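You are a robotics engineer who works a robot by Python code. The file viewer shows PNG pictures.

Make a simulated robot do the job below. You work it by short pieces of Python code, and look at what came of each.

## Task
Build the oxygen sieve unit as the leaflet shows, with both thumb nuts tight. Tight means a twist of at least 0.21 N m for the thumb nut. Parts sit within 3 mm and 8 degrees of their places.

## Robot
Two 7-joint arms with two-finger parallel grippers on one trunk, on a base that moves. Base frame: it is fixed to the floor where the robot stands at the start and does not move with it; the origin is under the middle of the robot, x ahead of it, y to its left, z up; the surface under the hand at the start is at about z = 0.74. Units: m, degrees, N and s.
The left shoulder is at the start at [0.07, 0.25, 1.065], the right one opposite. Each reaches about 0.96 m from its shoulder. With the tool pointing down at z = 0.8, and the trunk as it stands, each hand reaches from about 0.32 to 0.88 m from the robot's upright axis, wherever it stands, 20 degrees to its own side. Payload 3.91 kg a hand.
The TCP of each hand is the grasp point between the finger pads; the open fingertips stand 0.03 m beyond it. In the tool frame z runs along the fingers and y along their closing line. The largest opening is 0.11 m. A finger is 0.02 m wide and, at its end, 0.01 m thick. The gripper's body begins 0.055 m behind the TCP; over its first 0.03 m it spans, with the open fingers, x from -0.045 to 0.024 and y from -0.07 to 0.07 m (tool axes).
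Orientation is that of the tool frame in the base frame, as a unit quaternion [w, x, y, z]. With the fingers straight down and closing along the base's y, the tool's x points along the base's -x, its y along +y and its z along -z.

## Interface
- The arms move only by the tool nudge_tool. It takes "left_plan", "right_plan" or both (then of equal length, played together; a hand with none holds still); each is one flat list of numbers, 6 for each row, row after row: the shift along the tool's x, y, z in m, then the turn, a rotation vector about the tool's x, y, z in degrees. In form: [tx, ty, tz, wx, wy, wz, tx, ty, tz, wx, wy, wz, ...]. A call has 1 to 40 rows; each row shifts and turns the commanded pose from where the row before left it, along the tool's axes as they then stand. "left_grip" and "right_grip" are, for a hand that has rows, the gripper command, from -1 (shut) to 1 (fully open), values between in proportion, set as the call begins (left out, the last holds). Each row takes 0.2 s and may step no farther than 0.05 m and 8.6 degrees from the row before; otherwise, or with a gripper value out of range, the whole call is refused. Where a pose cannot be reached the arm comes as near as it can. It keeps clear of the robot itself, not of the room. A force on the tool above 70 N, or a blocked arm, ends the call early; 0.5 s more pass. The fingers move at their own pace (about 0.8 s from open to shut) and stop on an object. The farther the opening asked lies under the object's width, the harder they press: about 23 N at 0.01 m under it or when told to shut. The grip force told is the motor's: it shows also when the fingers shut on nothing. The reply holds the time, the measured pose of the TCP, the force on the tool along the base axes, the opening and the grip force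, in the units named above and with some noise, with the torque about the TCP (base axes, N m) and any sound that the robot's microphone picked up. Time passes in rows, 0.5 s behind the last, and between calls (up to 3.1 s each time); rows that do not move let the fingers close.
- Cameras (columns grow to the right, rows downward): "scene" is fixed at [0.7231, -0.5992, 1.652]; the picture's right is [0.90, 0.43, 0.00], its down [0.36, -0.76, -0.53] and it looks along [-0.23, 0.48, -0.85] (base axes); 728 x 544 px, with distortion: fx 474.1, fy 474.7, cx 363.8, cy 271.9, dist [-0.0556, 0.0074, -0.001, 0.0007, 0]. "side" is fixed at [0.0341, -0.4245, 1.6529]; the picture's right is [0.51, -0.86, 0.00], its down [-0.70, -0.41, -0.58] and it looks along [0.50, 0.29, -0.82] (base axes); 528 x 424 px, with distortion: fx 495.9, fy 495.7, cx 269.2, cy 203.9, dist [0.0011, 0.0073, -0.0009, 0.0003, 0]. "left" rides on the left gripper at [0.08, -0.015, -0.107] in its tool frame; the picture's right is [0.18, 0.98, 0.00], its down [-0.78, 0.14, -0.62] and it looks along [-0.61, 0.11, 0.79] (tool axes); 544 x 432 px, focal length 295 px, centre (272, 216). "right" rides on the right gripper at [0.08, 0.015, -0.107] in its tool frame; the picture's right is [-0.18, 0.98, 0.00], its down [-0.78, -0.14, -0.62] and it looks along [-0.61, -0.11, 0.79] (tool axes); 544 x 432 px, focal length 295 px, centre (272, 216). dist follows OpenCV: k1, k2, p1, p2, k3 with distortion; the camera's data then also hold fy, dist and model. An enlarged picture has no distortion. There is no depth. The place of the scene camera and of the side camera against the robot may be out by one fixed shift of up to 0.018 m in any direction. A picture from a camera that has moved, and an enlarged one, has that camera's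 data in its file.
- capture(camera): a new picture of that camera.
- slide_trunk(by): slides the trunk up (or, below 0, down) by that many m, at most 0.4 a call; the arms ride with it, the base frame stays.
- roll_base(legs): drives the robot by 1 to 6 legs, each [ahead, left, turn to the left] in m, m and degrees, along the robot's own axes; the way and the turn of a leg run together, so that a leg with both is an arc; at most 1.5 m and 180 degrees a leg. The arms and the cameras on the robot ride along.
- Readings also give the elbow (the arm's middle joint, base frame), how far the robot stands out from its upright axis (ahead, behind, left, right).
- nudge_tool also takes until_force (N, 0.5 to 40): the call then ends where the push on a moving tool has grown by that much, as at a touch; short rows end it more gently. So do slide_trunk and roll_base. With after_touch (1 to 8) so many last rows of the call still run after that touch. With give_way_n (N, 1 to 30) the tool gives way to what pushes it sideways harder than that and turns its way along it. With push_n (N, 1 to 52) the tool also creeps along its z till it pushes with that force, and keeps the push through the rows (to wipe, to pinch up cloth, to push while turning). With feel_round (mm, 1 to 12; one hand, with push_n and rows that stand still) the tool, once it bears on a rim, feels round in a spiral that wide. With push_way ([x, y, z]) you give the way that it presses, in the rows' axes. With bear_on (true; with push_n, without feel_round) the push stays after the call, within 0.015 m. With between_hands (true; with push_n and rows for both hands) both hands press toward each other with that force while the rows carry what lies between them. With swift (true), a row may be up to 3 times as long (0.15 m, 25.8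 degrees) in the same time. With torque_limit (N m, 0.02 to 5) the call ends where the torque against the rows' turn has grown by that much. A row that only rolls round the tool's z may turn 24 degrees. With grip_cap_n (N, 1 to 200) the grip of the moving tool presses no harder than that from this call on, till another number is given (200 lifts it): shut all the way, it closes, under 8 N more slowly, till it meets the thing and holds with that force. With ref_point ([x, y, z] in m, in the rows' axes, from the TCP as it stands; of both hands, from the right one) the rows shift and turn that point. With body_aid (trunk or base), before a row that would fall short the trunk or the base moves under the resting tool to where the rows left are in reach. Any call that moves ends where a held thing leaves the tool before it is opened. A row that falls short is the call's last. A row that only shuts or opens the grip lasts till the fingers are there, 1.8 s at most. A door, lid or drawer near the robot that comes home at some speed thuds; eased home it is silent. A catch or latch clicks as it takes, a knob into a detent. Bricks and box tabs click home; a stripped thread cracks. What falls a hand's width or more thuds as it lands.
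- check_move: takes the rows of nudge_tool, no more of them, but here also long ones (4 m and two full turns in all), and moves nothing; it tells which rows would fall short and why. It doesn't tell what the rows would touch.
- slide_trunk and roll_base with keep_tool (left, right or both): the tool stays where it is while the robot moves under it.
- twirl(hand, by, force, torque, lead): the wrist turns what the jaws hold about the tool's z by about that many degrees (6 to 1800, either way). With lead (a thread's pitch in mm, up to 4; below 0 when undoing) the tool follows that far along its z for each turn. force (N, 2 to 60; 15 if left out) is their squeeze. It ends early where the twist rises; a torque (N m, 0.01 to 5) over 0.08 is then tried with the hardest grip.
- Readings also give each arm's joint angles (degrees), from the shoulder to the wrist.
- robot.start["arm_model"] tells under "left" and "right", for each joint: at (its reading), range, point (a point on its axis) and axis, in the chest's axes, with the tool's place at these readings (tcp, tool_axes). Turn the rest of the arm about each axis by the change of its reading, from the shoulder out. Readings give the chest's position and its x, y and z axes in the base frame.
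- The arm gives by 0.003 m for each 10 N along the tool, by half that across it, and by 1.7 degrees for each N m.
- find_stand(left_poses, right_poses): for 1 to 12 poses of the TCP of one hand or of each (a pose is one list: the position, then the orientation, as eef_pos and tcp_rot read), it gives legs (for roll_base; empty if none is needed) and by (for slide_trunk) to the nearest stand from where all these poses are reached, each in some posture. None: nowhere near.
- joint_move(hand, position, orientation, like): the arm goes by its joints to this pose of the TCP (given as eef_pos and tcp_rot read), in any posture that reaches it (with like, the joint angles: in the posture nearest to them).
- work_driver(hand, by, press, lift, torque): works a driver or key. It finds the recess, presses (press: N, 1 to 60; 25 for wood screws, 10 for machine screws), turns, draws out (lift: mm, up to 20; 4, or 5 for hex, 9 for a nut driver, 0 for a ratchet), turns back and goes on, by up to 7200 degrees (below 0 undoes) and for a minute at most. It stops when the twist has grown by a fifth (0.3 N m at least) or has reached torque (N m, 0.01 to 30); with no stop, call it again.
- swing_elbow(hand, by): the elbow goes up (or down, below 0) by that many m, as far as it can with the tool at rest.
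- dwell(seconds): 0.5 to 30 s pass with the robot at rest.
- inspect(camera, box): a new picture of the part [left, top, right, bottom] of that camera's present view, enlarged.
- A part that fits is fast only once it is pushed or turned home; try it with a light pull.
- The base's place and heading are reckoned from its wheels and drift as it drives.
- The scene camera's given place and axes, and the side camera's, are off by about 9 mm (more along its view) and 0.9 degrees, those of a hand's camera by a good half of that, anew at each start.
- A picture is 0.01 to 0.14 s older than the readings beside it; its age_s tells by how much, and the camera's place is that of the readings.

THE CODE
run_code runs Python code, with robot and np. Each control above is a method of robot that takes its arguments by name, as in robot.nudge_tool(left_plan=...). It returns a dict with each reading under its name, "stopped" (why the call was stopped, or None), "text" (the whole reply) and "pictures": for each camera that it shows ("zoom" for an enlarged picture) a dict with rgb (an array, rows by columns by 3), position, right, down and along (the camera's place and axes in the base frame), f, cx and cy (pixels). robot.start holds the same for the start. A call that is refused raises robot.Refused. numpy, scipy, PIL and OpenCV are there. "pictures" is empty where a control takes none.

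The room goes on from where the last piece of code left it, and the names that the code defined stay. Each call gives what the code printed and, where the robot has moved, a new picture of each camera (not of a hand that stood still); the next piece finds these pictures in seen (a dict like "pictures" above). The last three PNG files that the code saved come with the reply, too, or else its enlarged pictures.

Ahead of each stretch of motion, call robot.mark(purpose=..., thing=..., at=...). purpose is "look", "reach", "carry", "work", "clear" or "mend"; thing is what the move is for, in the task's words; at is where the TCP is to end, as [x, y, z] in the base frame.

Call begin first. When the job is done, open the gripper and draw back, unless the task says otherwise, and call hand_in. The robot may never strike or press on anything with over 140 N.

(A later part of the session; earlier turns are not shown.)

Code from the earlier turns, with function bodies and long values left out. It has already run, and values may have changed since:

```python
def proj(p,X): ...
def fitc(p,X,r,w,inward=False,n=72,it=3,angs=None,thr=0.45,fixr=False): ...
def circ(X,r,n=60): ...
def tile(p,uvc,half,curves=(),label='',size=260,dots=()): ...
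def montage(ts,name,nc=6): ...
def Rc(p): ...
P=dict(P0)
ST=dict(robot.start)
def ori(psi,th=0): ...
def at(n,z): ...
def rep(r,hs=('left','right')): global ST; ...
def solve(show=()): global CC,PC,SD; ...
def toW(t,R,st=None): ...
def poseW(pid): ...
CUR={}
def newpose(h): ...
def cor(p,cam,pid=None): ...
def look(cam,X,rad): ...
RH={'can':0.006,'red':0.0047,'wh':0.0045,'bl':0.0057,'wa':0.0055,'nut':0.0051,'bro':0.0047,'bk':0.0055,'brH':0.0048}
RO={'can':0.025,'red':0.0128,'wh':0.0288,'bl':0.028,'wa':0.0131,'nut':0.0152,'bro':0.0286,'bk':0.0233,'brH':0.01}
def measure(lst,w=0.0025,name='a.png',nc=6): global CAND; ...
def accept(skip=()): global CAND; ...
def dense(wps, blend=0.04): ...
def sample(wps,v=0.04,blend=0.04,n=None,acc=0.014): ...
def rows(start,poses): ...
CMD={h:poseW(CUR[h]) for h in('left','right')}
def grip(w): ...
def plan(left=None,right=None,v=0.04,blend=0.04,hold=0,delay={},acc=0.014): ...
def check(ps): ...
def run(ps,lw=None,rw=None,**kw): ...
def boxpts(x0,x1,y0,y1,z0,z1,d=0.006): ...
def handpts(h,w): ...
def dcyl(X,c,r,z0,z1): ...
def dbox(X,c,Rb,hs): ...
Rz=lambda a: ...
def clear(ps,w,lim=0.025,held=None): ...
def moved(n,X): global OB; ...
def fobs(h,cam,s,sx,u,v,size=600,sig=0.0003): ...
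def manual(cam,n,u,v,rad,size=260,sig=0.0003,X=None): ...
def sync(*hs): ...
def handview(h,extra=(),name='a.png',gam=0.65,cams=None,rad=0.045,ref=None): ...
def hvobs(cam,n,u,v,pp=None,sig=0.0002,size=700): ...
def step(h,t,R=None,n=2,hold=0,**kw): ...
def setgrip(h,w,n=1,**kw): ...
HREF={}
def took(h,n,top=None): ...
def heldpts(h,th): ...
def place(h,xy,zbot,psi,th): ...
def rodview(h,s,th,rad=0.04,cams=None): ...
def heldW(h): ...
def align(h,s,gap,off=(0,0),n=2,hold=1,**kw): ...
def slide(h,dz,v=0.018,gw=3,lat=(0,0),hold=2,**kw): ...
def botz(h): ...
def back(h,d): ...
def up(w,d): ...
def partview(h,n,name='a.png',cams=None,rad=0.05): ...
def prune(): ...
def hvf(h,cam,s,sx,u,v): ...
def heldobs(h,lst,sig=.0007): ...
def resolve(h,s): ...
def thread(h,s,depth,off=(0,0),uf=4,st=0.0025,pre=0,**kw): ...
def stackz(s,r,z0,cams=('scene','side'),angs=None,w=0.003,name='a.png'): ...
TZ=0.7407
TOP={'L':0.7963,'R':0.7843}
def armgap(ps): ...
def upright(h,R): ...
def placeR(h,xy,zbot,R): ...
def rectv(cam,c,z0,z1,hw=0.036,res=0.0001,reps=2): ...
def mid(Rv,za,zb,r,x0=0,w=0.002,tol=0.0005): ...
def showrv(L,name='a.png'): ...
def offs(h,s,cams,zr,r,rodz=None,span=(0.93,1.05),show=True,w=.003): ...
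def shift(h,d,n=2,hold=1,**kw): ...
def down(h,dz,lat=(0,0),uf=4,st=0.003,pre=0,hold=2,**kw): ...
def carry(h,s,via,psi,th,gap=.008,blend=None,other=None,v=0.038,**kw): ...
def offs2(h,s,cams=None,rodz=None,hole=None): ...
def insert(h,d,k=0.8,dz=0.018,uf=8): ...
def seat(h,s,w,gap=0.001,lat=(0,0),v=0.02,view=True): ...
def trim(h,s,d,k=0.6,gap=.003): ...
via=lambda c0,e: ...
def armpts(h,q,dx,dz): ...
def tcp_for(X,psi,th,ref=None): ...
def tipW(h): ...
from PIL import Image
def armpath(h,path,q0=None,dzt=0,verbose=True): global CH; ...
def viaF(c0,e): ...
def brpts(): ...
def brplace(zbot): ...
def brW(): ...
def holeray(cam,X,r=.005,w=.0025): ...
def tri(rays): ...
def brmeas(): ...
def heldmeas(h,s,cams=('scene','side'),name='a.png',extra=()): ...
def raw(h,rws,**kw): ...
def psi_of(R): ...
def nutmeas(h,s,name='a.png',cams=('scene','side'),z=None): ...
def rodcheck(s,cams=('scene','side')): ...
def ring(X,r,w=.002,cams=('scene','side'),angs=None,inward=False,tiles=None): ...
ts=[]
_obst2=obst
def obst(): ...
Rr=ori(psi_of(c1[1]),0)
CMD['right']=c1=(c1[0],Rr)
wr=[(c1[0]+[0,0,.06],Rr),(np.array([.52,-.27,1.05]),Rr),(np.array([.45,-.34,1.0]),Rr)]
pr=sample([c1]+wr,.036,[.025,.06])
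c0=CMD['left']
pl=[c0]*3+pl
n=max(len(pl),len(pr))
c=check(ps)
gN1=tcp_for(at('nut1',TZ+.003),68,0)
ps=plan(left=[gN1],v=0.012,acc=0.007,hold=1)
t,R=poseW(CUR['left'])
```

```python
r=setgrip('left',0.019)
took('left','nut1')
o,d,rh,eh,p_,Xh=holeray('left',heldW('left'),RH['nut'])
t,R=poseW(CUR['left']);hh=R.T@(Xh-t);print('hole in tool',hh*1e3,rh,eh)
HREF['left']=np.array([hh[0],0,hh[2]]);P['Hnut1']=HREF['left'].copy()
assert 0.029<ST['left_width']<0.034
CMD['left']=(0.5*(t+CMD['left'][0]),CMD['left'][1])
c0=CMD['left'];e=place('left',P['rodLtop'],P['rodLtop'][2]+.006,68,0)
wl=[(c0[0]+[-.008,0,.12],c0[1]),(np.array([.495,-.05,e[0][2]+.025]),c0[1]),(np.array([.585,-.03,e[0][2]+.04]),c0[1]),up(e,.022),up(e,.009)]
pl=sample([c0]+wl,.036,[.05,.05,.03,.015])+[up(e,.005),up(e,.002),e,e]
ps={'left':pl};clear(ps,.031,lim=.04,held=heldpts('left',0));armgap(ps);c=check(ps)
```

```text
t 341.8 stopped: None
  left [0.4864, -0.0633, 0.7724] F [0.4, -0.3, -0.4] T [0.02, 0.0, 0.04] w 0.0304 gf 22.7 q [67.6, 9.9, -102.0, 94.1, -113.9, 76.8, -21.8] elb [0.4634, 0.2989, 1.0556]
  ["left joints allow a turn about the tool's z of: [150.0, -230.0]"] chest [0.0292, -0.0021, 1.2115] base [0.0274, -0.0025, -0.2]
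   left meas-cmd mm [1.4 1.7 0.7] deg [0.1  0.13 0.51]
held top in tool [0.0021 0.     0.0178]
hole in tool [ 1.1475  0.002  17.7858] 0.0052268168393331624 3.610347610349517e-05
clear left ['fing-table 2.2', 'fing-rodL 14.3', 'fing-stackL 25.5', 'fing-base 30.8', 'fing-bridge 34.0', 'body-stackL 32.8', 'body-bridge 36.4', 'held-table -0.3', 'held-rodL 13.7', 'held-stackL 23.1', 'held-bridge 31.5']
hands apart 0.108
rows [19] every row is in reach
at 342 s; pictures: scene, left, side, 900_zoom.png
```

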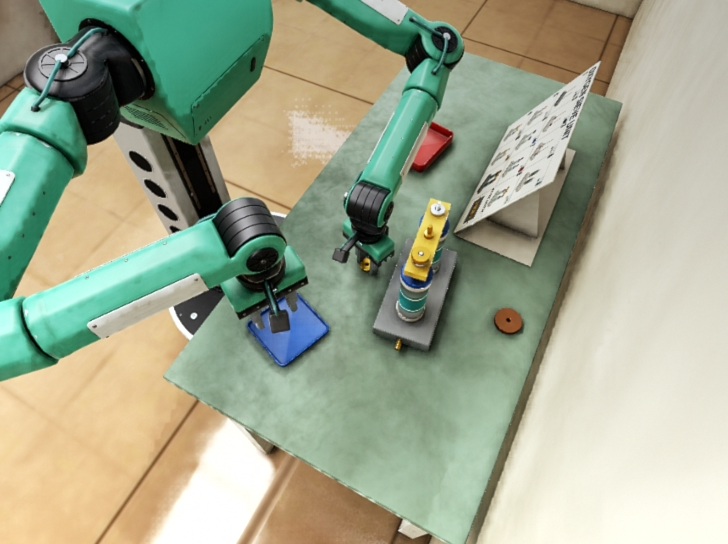

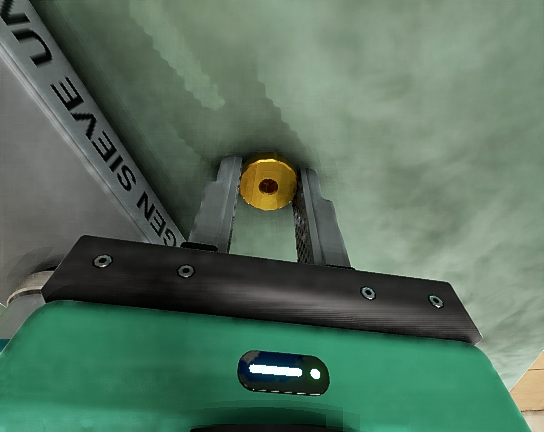

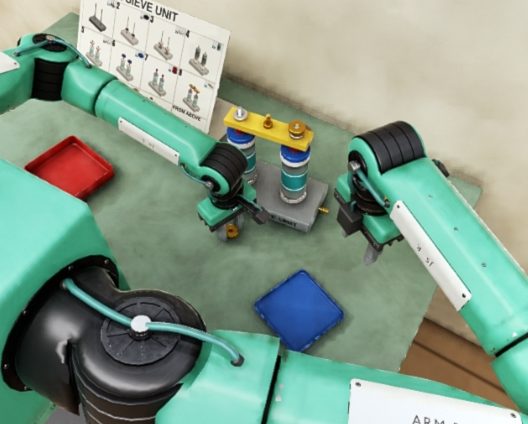

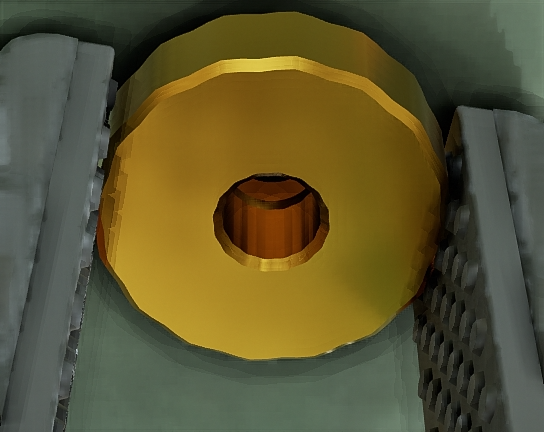

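```python
HREF['left']=np.array([.002,0,.0164]);P['Hnut1']=HREF['left'].copy()
e=place('left',P['rodLtop'],P['rodLtop'][2]+.006,68,0)
wl=[(c0[0]+[-.008,0,.12],c0[1]),(np.array([.495,-.05,e[0][2]+.025]),c0[1]),(np.array([.585,-.03,e[0][2]+.04]),c0[1]),up(e,.022),up(e,.009)]
pl=sample([c0]+wl,.036,[.05,.05,.03,.015])+[up(e,.005),up(e,.002),e,e]
ps={'left':pl}
robot.mark(purpose='carry',thing='thumb nut',at=place('left',P['rodLtop'],.9797,68,0)[0].tolist())
r=run(ps)
X=heldmeas('left','L')
ts=[];Yw=ring(at('rodLtop',.974),.01305,w=.0012,tiles=ts,angs={'scene':np.arange(200,330,4),'side':np.arange(200,300,4)});montage(ts,'b.png',2)
```

```text
t 345.9 stopped: None
  left [0.6083, -0.0237, 1.0265] F [1.0, -0.2, -0.3] T [0.0, 0.0, 0.01] w 0.0304 gf 23.1 q [87.0, 14.7, -85.0, 89.4, -93.1, 94.2, -36.7] elb [0.4881, 0.3291, 1.1924]
  ["left joints allow a turn about the tool's z of: [130.0, -210.0]"] chest [0.0296, -0.002, 1.2115] base [0.0274, -0.0025, -0.2]
   left meas-cmd mm [ 0.2  0.4 -0.8] deg [0.14 0.1  0.45]
[(np.float64(5.1), 0.09), (np.float64(5.14), 0.06)]
tri-rod [ 0.7983  0.7899 19.1147] res [0.11 0.11] pred-rod [ 0.2192  0.3925 19.8795] gap 4.4147431713771335
[ 0.6071 -0.0246  0.9752] res [0.79 0.79] [(np.float64(13.09), 0.05), (np.float64(15.07), 0.09)]
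at 346 s; pictures: scene, left, side, a.png, b.png
```

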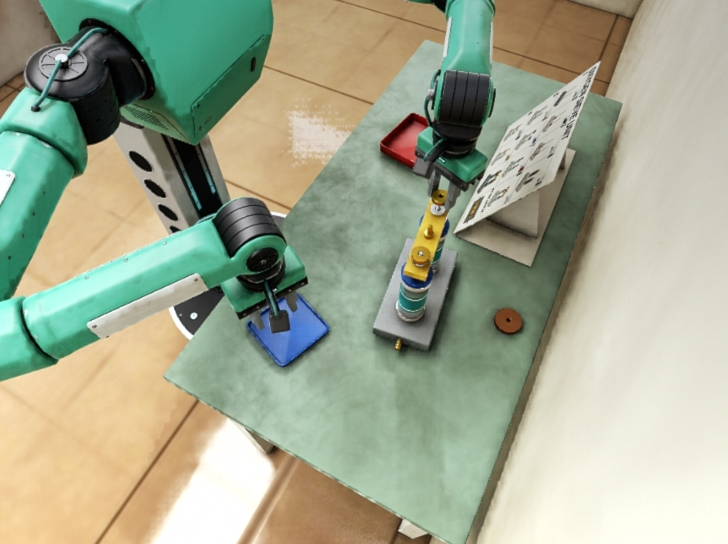

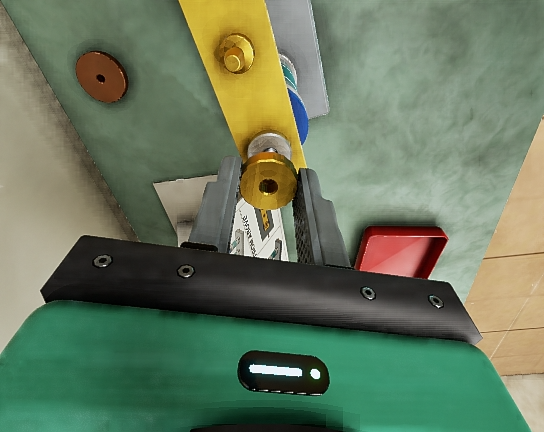

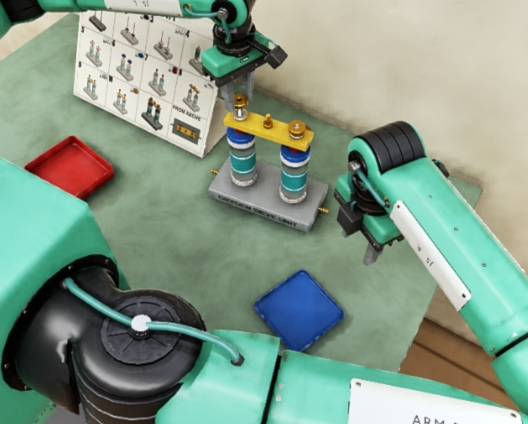

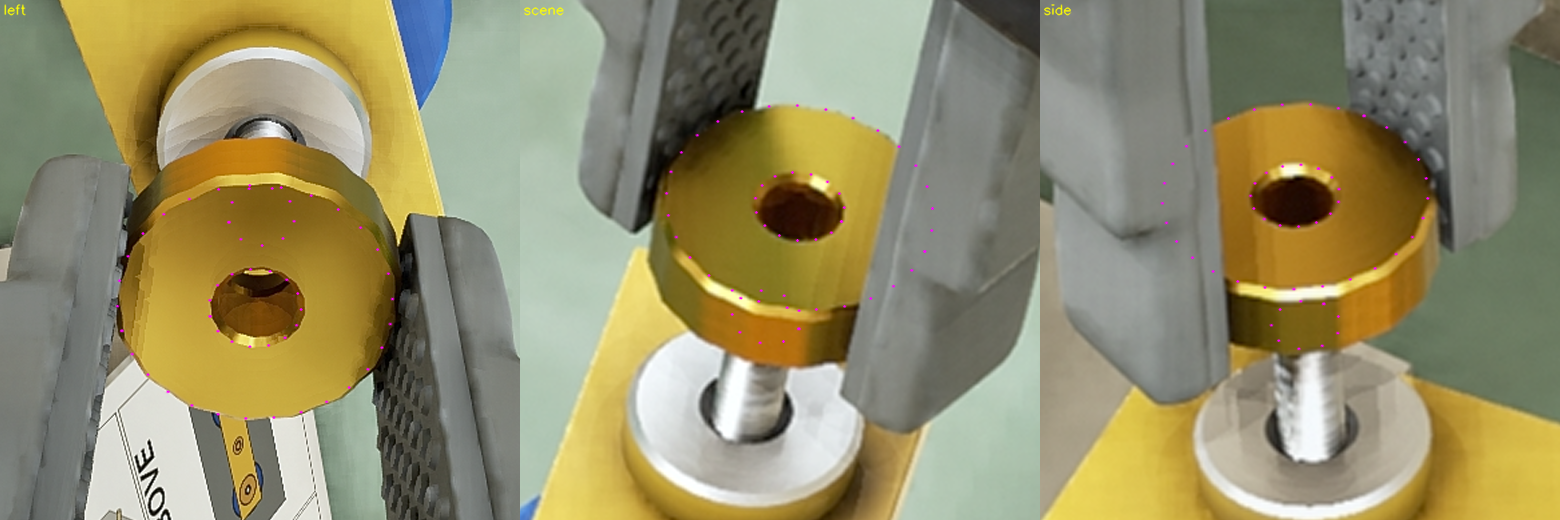

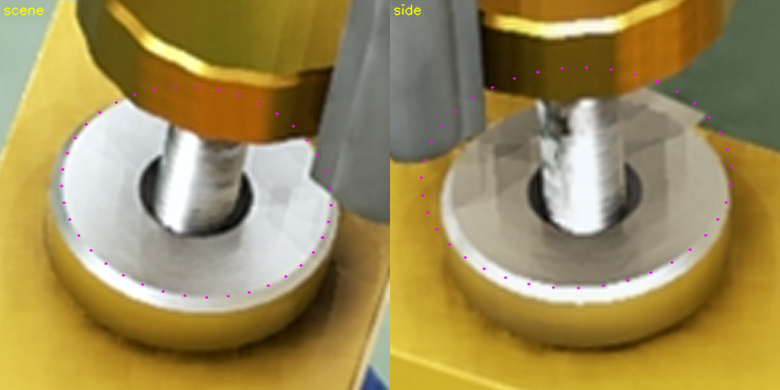

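```python
T=P['rodLtop'];L=[];A=[];b=[]
for c in('scene','side'):
    Rv=rectv(c,T,0.95,1.03,hw=.024);m=mid(Rv,.9735,.9785,.004,w=.0015,tol=.0003);print(c,m[0]*1e3,m[1]*1e3);L.append(Rv);A.append(Rv['u'][:2]);b.append(m[0])
dr=np.linalg.solve(np.array(A),np.array(b));print('rod moved',dr*1e3);showrv(L)
```

```text
scene 1.200000000000007 4.199995106010383
side -0.13999999999999646 3.950000842924177
rod moved [1.0461 0.8835]
at 346 s; pictures: a.png
```

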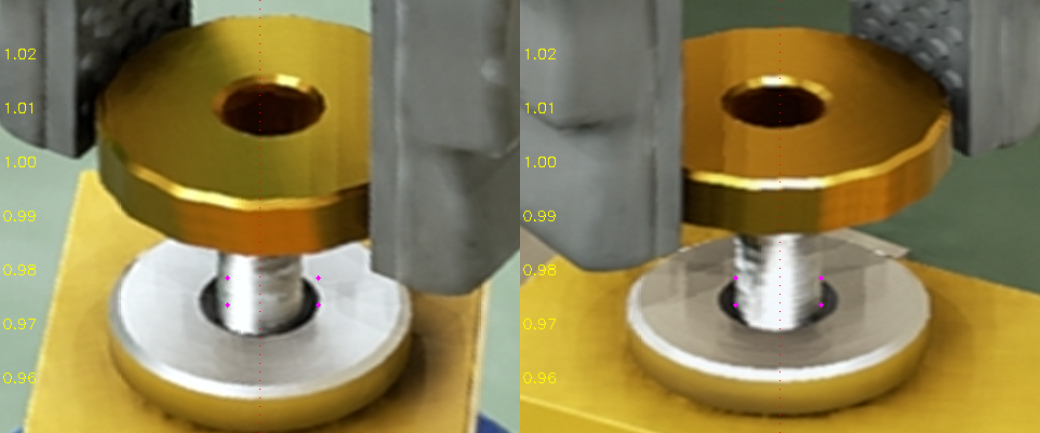

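```python
r=down('left',0.0195,lat=(-.0007,-.0006),pre=1,uf=3,st=0.00175,give_way_n=2,hold=1)
X=heldmeas('left','L');print('over washer',(X[2]-.015-TOP['L'])*1e3)
```

```text
t 348.7 stopped: stopped in row 12 (left hand): the force on the tool changed by as much as was asked; the commanded pose now lies on the row's line, as far along as the tool got
  left [0.609, -0.0238, 1.0108] F [0.5, 2.2, 0.4] T [0.0, 0.02, 0.02] w 0.0304 gf 23.1 q [85.9, 14.6, -85.8, 89.4, -94.2, 93.1, -36.7] elb [0.4878, 0.3268, 1.1849]
  ["left joints allow a turn about the tool's z of: [130.0, -210.0]", "stopped in row 12 (left hand): the force on the tool changed by as much as was asked; the commanded pose now lies on the row's line, as far along as the tool got"] chest [0.0303, -0.0027, 1.2116] base [0.0274, -0.0025, -0.2]
   left meas-cmd mm [0.3 1.2 2.8] deg [0.06 0.15 0.49]
[(np.float64(4.53), 0.11), (np.float64(5.15), 0.07)]
tri-rod [ 0.2135 -0.0097  2.9759] res [0.4 0.4] pred-rod [-0.4245  0.6399  3.9645] gap -11.724077363233665
over washer 4.963294569231946
at 349 s; pictures: scene, left, side, a.png
```

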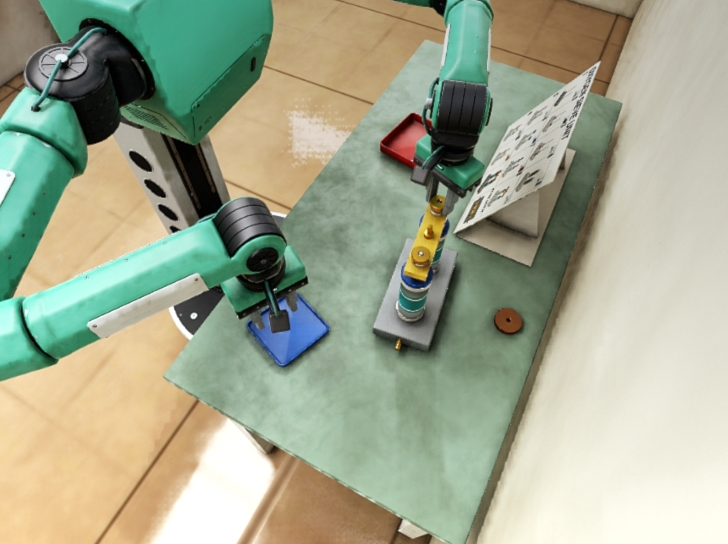

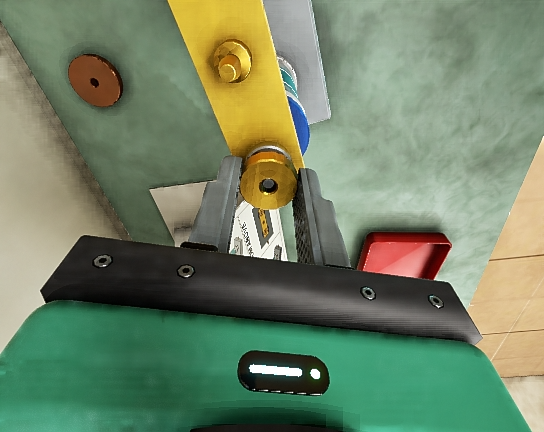

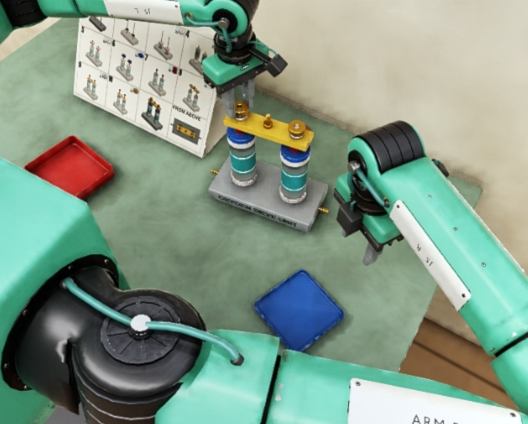

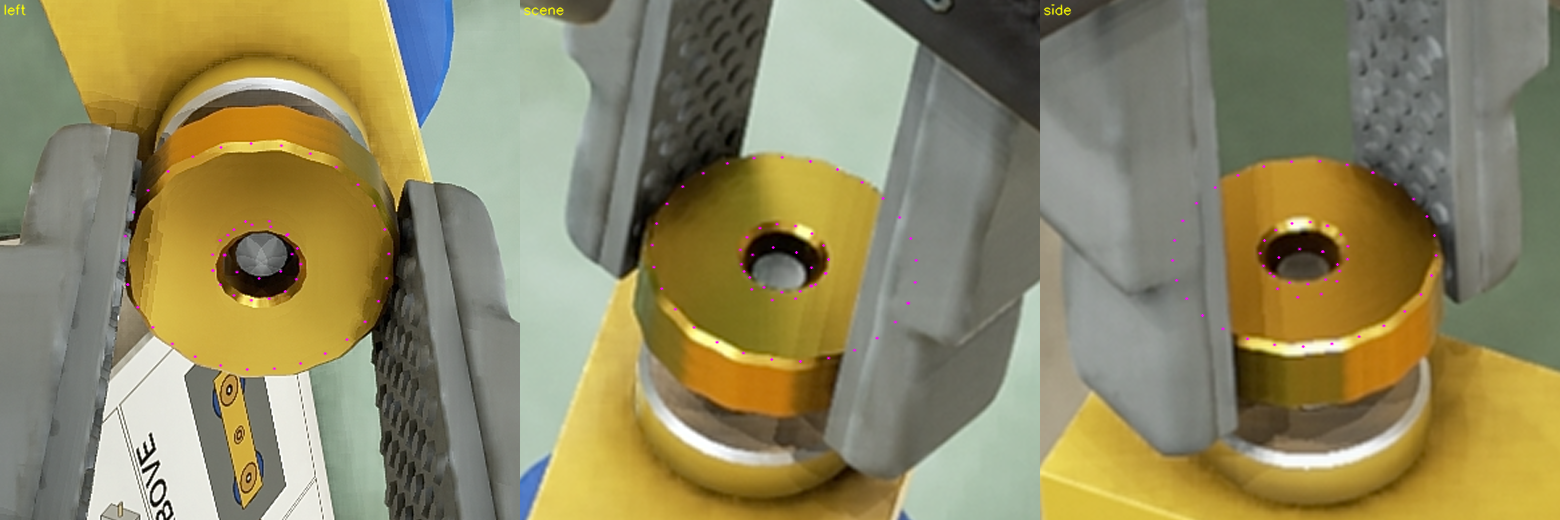

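```python
robot.mark(purpose='work',thing='thumb nut',at=CMD['left'][0].tolist())
r=raw('left',[[0,0,0,0,0,a] for a in(8,16,22,22,22,16,8)],push_n=4,ref_point=[.002,0,.0164],torque_limit=.15)
nutmeas('left','L',z=.994)
```

```text
t 350.6 stopped: None
  left [0.6092, -0.0272, 1.0101] F [-0.7, 1.4, 4.4] T [0.0, -0.03, 0.01] w 0.0304 gf 22.8 q [87.4, 14.3, -87.9, 89.0, -92.9, 91.3, -150.7] elb [0.49, 0.327, 1.1932]
  ["left joints allow a turn about the tool's z of: [20.0, -330.0]"] chest [0.0286, -0.003, 1.2113] base [0.0274, -0.0025, -0.2]
psi -45.6 hole in tool [ 1.8447 -0.1139 16.934 ] rh 5.19 e 0.03 tcp-rod [-0.274  0.036 19.947]
at 351 s; pictures: scene, left, side, a.png
```

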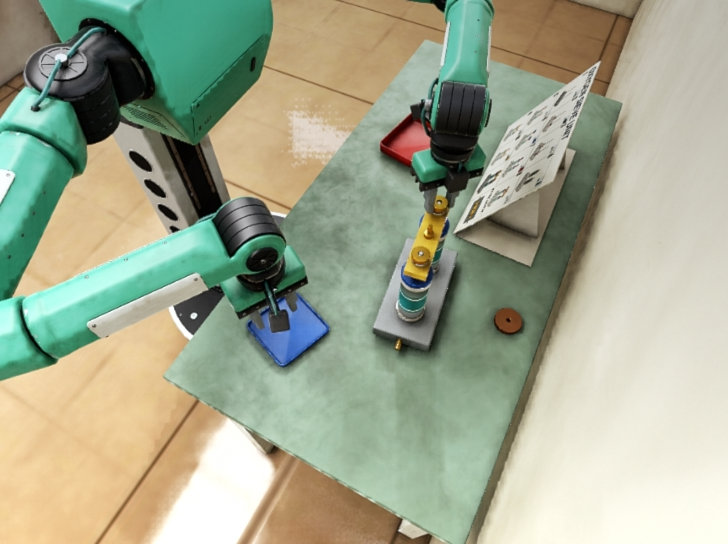

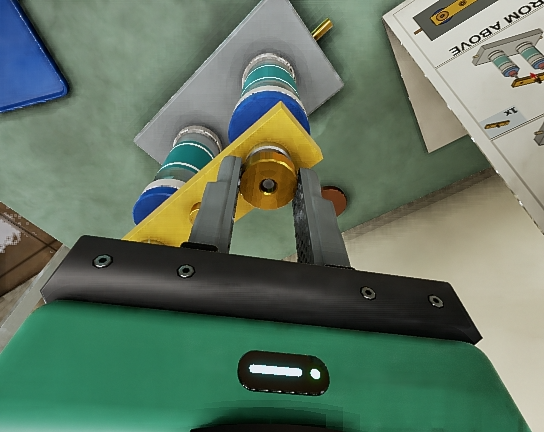

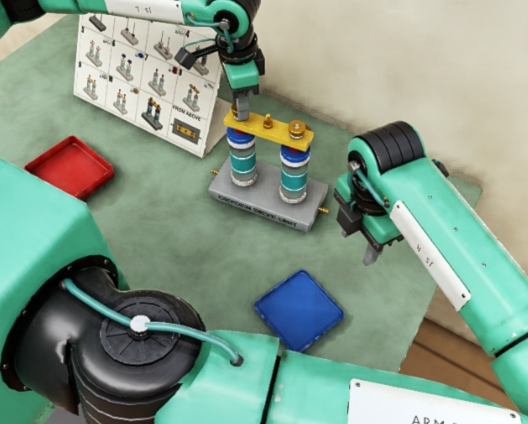

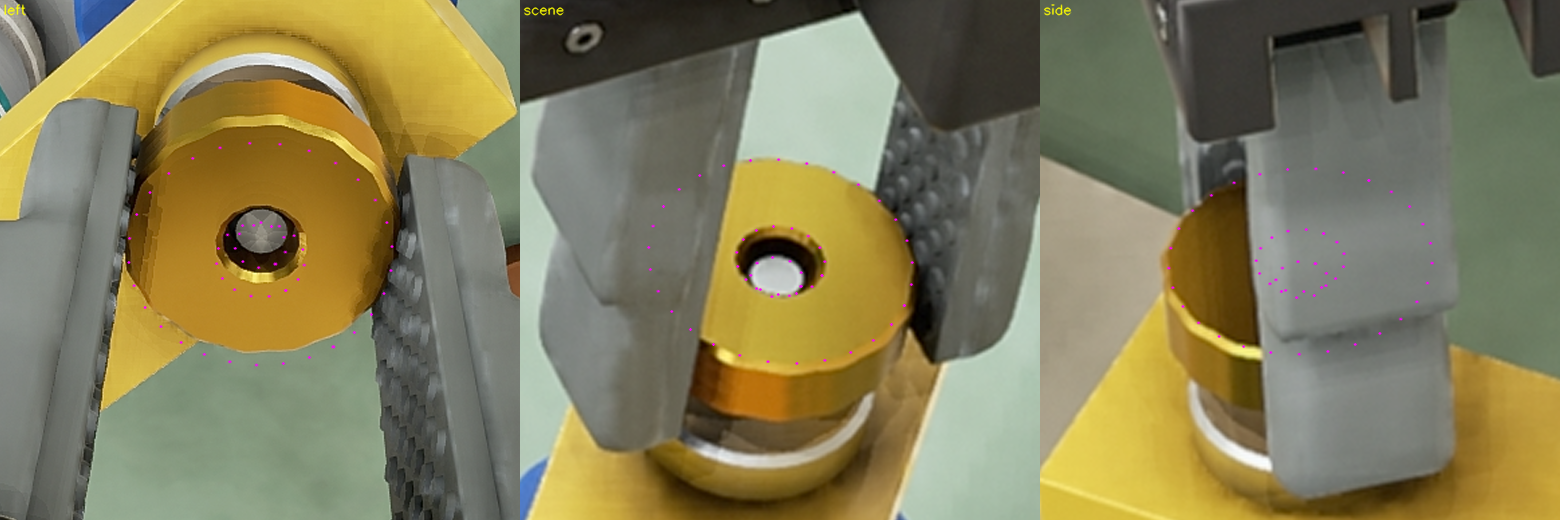

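```python
r=raw('left',[[0]*6,[.002,0,-.0012,0,0,0]]+[[0,0,0,0,0,-a] for a in(10,20,24,24,24,24,14)],left_grip=grip(0.041))
nutmeas('left','L',z=.994)
t,R=poseW(CUR['left']);H=at('rodLtop',.994)
p_=look('left',H,.022);Xo,ro,eo,_=fitc(p_,H,RO['nut'],.003);Xo,ro,eo,_=fitc(p_,Xo,ro,.001);print('outer',R.T@(Xo-t)*1e3,ro*1e3,eo*1e3)
```

```text
t 353.9 stopped: None
  left [0.6076, -0.0266, 1.0108] F [-0.4, -0.6, 0.4] T [0.02, -0.01, -0.02] w 0.0417 gf 0.1 q [85.5, 14.2, -85.5, 89.2, -94.6, 93.5, -10.4] elb [0.4878, 0.3263, 1.1826]
  ["left joints allow a turn about the tool's z of: [160.0, -190.0]"] chest [0.0291, -0.0034, 1.2112] base [0.0274, -0.0025, -0.2]
psi 94.6 hole in tool [-0.9989 -0.4051 16.7514] rh 5.21 e 0.03 tcp-rod [-0.4381  0.1147 19.7598]
outer [-1.0056 -0.4593 16.7513] 15.289664709384086 0.1076439431662718
at 354 s; pictures: scene, left, side, a.png
```

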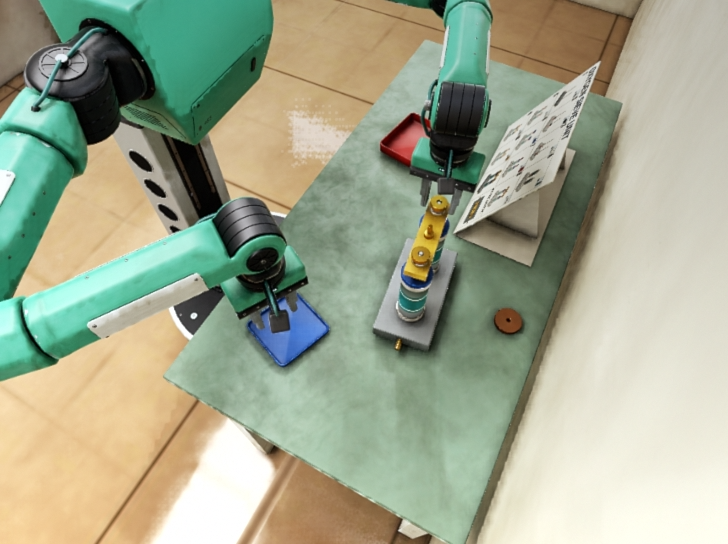

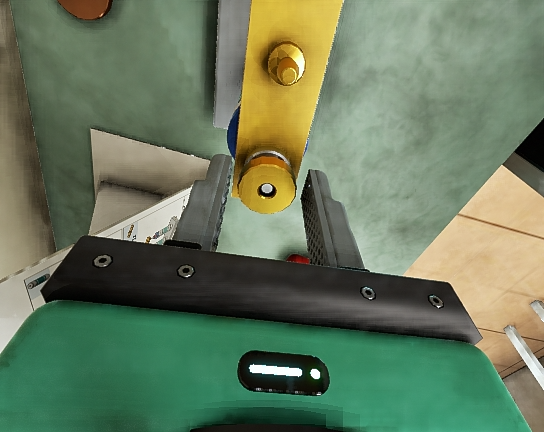

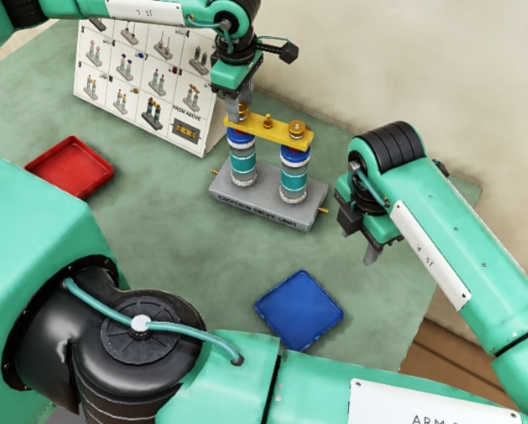

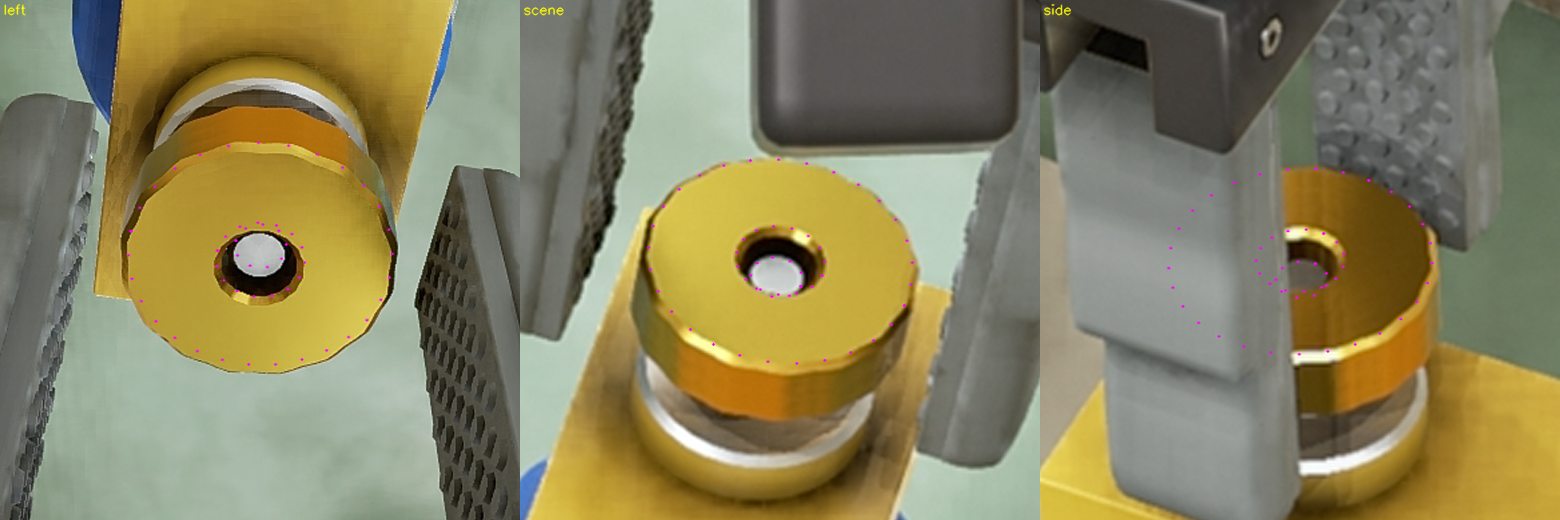

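```python
r=rep(robot.twirl(hand='left',by=1800,force=15,torque=0.3,lead=1.25),['left'])
newpose('left');sync('left')
nutmeas('left','L',z=.9894)
```

```text
t 421.5 stopped: None
  left [0.6076, -0.0255, 1.0066] F [-0.3, -0.9, -0.3] T [-0.01, 0.01, -0.03] w 0.0479 gf 0.0 q [87.2, 14.5, -88.2, 89.2, -92.7, 91.1, -150.9] elb [0.4915, 0.3243, 1.1947]
  ['fingers rolled: 1220.0', 'strokes: 8'] chest [0.029, -0.0032, 1.2112] base [0.0273, -0.0025, -0.2]
psi -46.0 hole in tool [ 0.1353  0.0053 16.9501] rh 5.19 e 0.04 tcp-rod [-0.7645 -0.0117 15.3618]
at 422 s; pictures: scene, left, side, a.png
```

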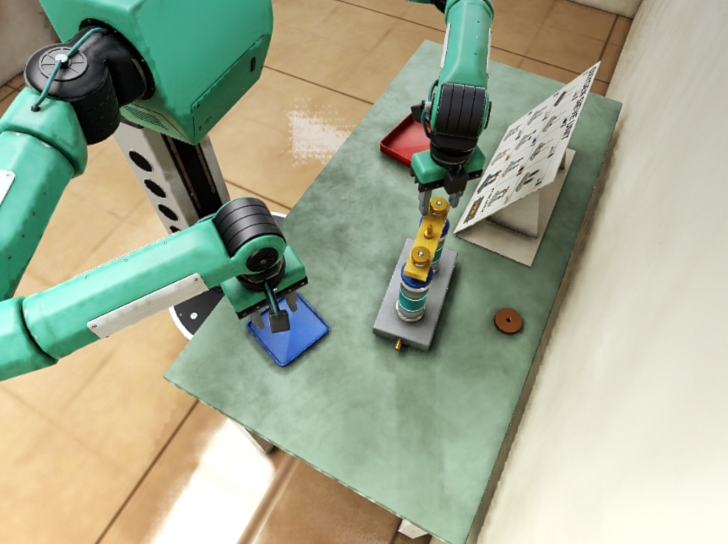

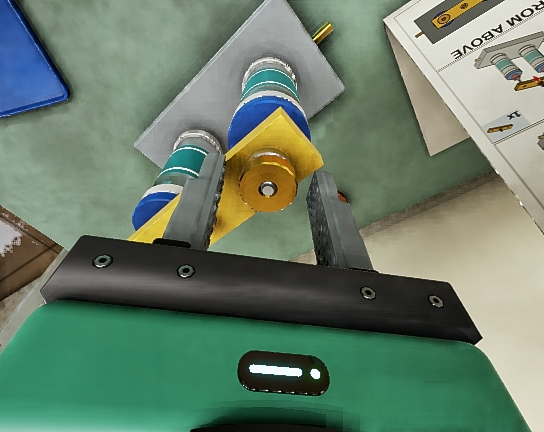

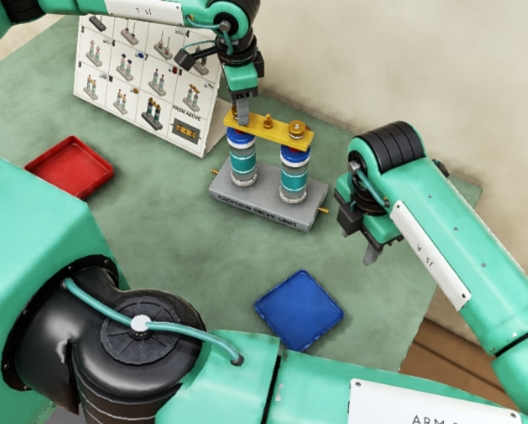

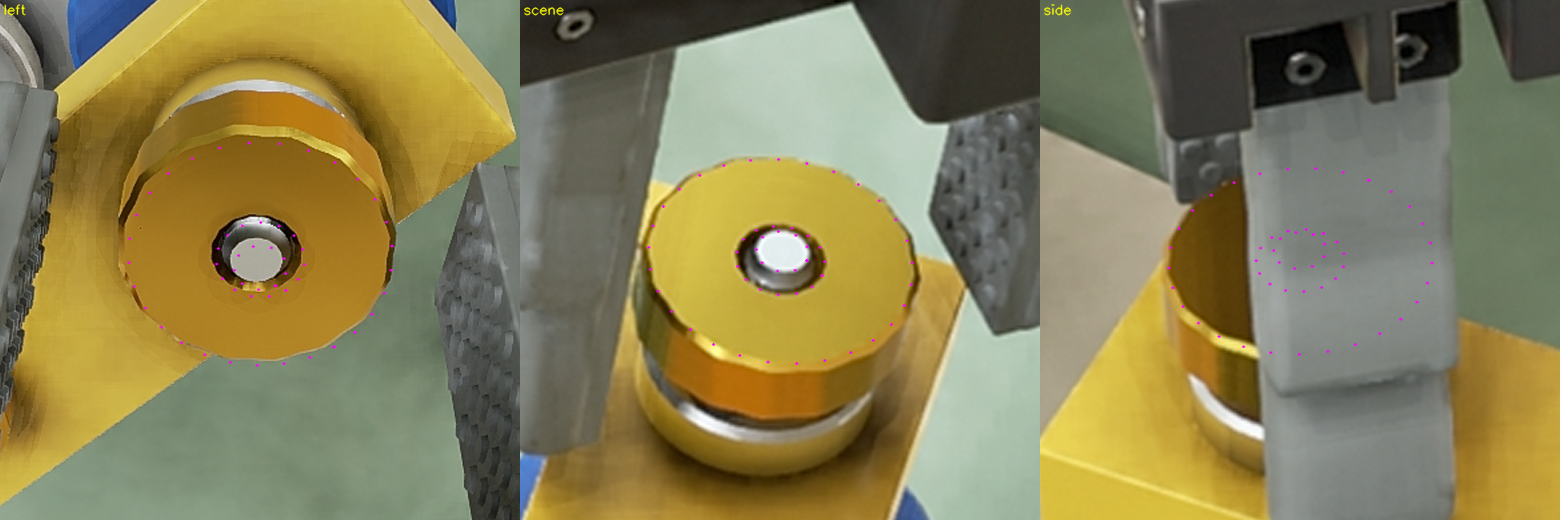

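```python
r=rep(robot.twirl(hand='left',by=720,force=15,torque=0.3,lead=1.25),['left'])
newpose('left');sync('left')
nutmeas('left','L',z=.9894)
```

```text
t 455.1 stopped: the twist at the wrist rose to the torque asked for
  left [0.6091, -0.0257, 1.0061] F [0.8, 0.3, 0.3] T [-0.02, -0.02, 0.03] w 0.0482 gf 0.1 q [86.4, 14.4, -87.2, 88.7, -93.1, 92.1, -84.2] elb [0.4889, 0.3256, 1.1849]
  ['fingers rolled: 284.0', 'strokes: 4', 'stopped: the twist at the wrist rose to the torque asked for'] chest [0.0291, -0.0033, 1.2112] base [0.0274, -0.0025, -0.2]
psi 21.2 hole in tool [ 0.7141 -0.0423 17.2068] rh 5.16 e 0.07 tcp-rod [ 0.0725  2.3395 15.6102]
at 455 s; pictures: scene, left, side, a.png
```

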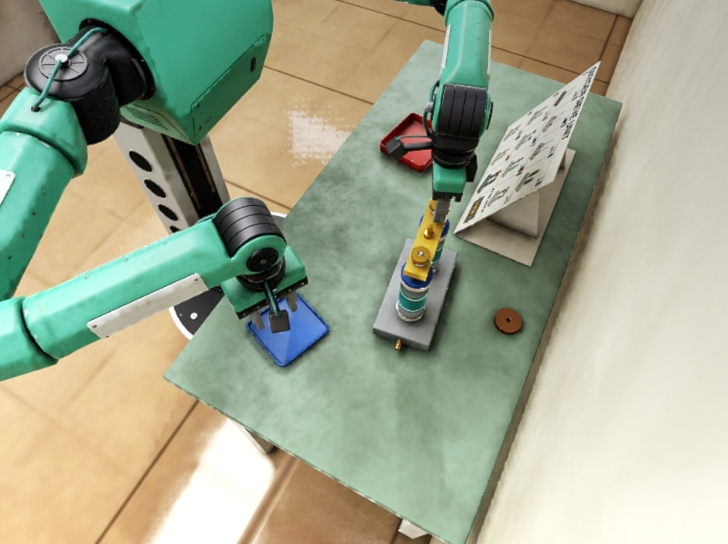

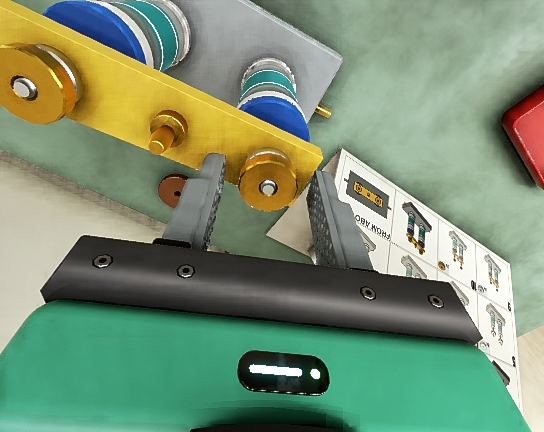

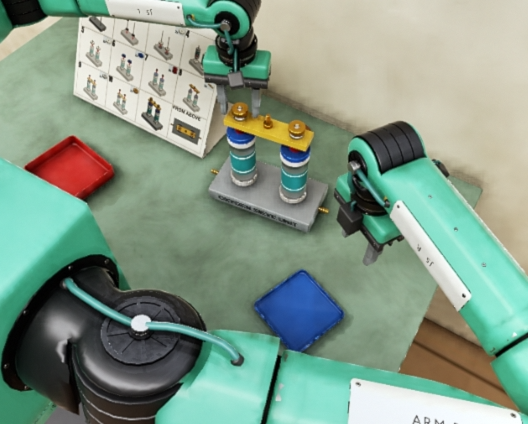

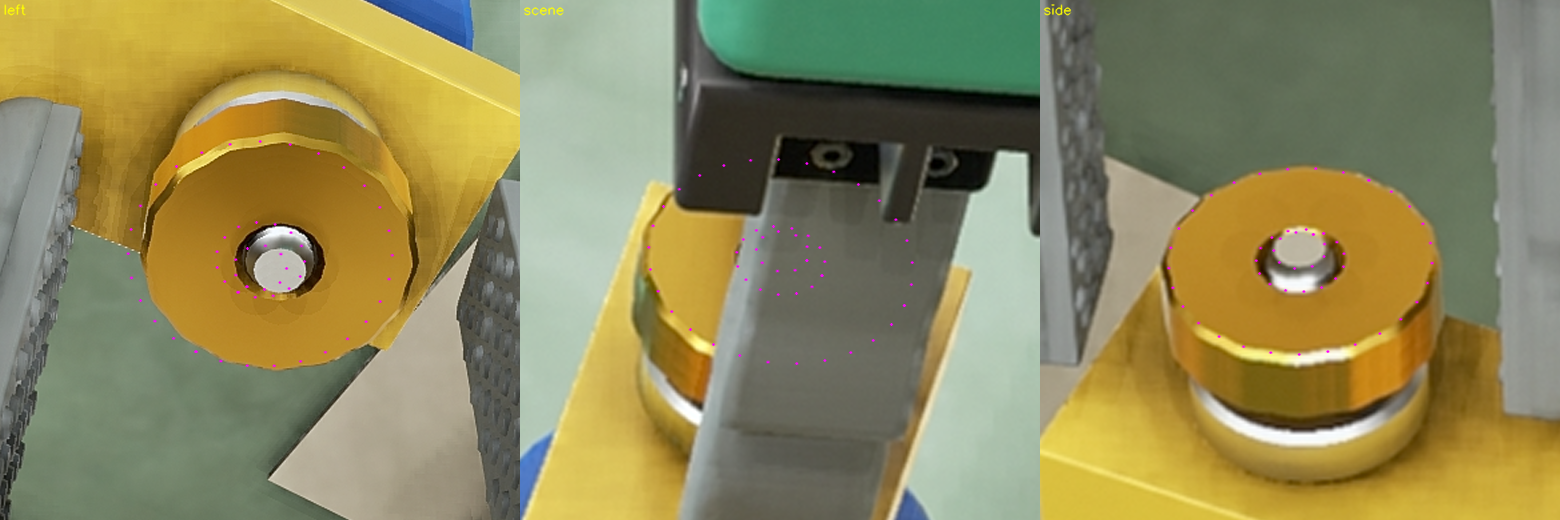

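```python
TOP['L']=0.9894
_obst3=obst
def obst():
    O=_obst3();O['nutL']=lambda X:dcyl(X,P['rodLtop'],.0163,.974,.9894);return O
c0=CMD['left'];Rl=ori(psi_of(c0[1]),0);CMD['left']=c0=(c0[0],Rl)
wl=[(c0[0]+[0,0,.06],Rl),(np.array([.52,.08,1.07]),Rl),(np.array([.44,.20,1.05]),Rl)]
ps={'left':sample([c0]+wl,.036,[.025,.06])}
clear(ps,.048,lim=.04);armgap(ps);c=check(ps)
assert 'every row' in c['text']
robot.mark(purpose='clear',thing='thumb nut',at=wl[-1][0].tolist())
r=run(ps)
ts=[]
YR=ring(at('rodRtop',.9894),.00515,w=.001,inward=True,tiles=ts)
YL=ring(at('rodLtop',.9894),.00515,w=.001,inward=True,tiles=ts)
montage(ts,'a.png',4)
mid_=(P['rodLtop']+P['rodRtop'])/2
for nm,cam in(('b.png','side'),('c.png','scene')):
    q=look(cam,np.r_[mid_[:2],.87],.155);im=Image.fromarray(q['rgb']);im.resize((im.width*2,im.height*2),Image.LANCZOS).save(nm)
```

```text
clear left ['fing-rodL 17.9', 'fing-stackL 7.7', 'fing-bridge 11.1', 'fing-nutL 5.6']
hands apart 0.191
rows [13] every row is in reach
t 458.2 stopped: None
  left [0.4404, 0.1975, 1.0511] F [0.7, -0.4, 0.8] T [-0.01, -0.02, -0.01] w 0.0482 gf 0.0 q [86.9, 53.3, -81.3, 132.5, -86.7, 96.1, -79.2] elb [0.3509, 0.5559, 1.2048]
  ["left joints allow a turn about the tool's z of: [90.0, -250.0]"] chest [0.0292, -0.0017, 1.2134] base [0.0274, -0.0025, -0.2]
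   left meas-cmd mm [ 1.2 -1.5  0.2] deg [ 0.19  0.7  -0.06]
[ 0.6187 -0.1407  0.9894] res [0.06 0.06] [(np.float64(5.16), 0.04), (np.float64(5.17), 0.07)]
[ 0.607  -0.0252  0.9894] res [0.08 0.08] [(np.float64(5.16), 0.06), (np.float64(5.17), 0.07)]
at 458 s; pictures: scene, left, side, a.png, b.png, c.png
```

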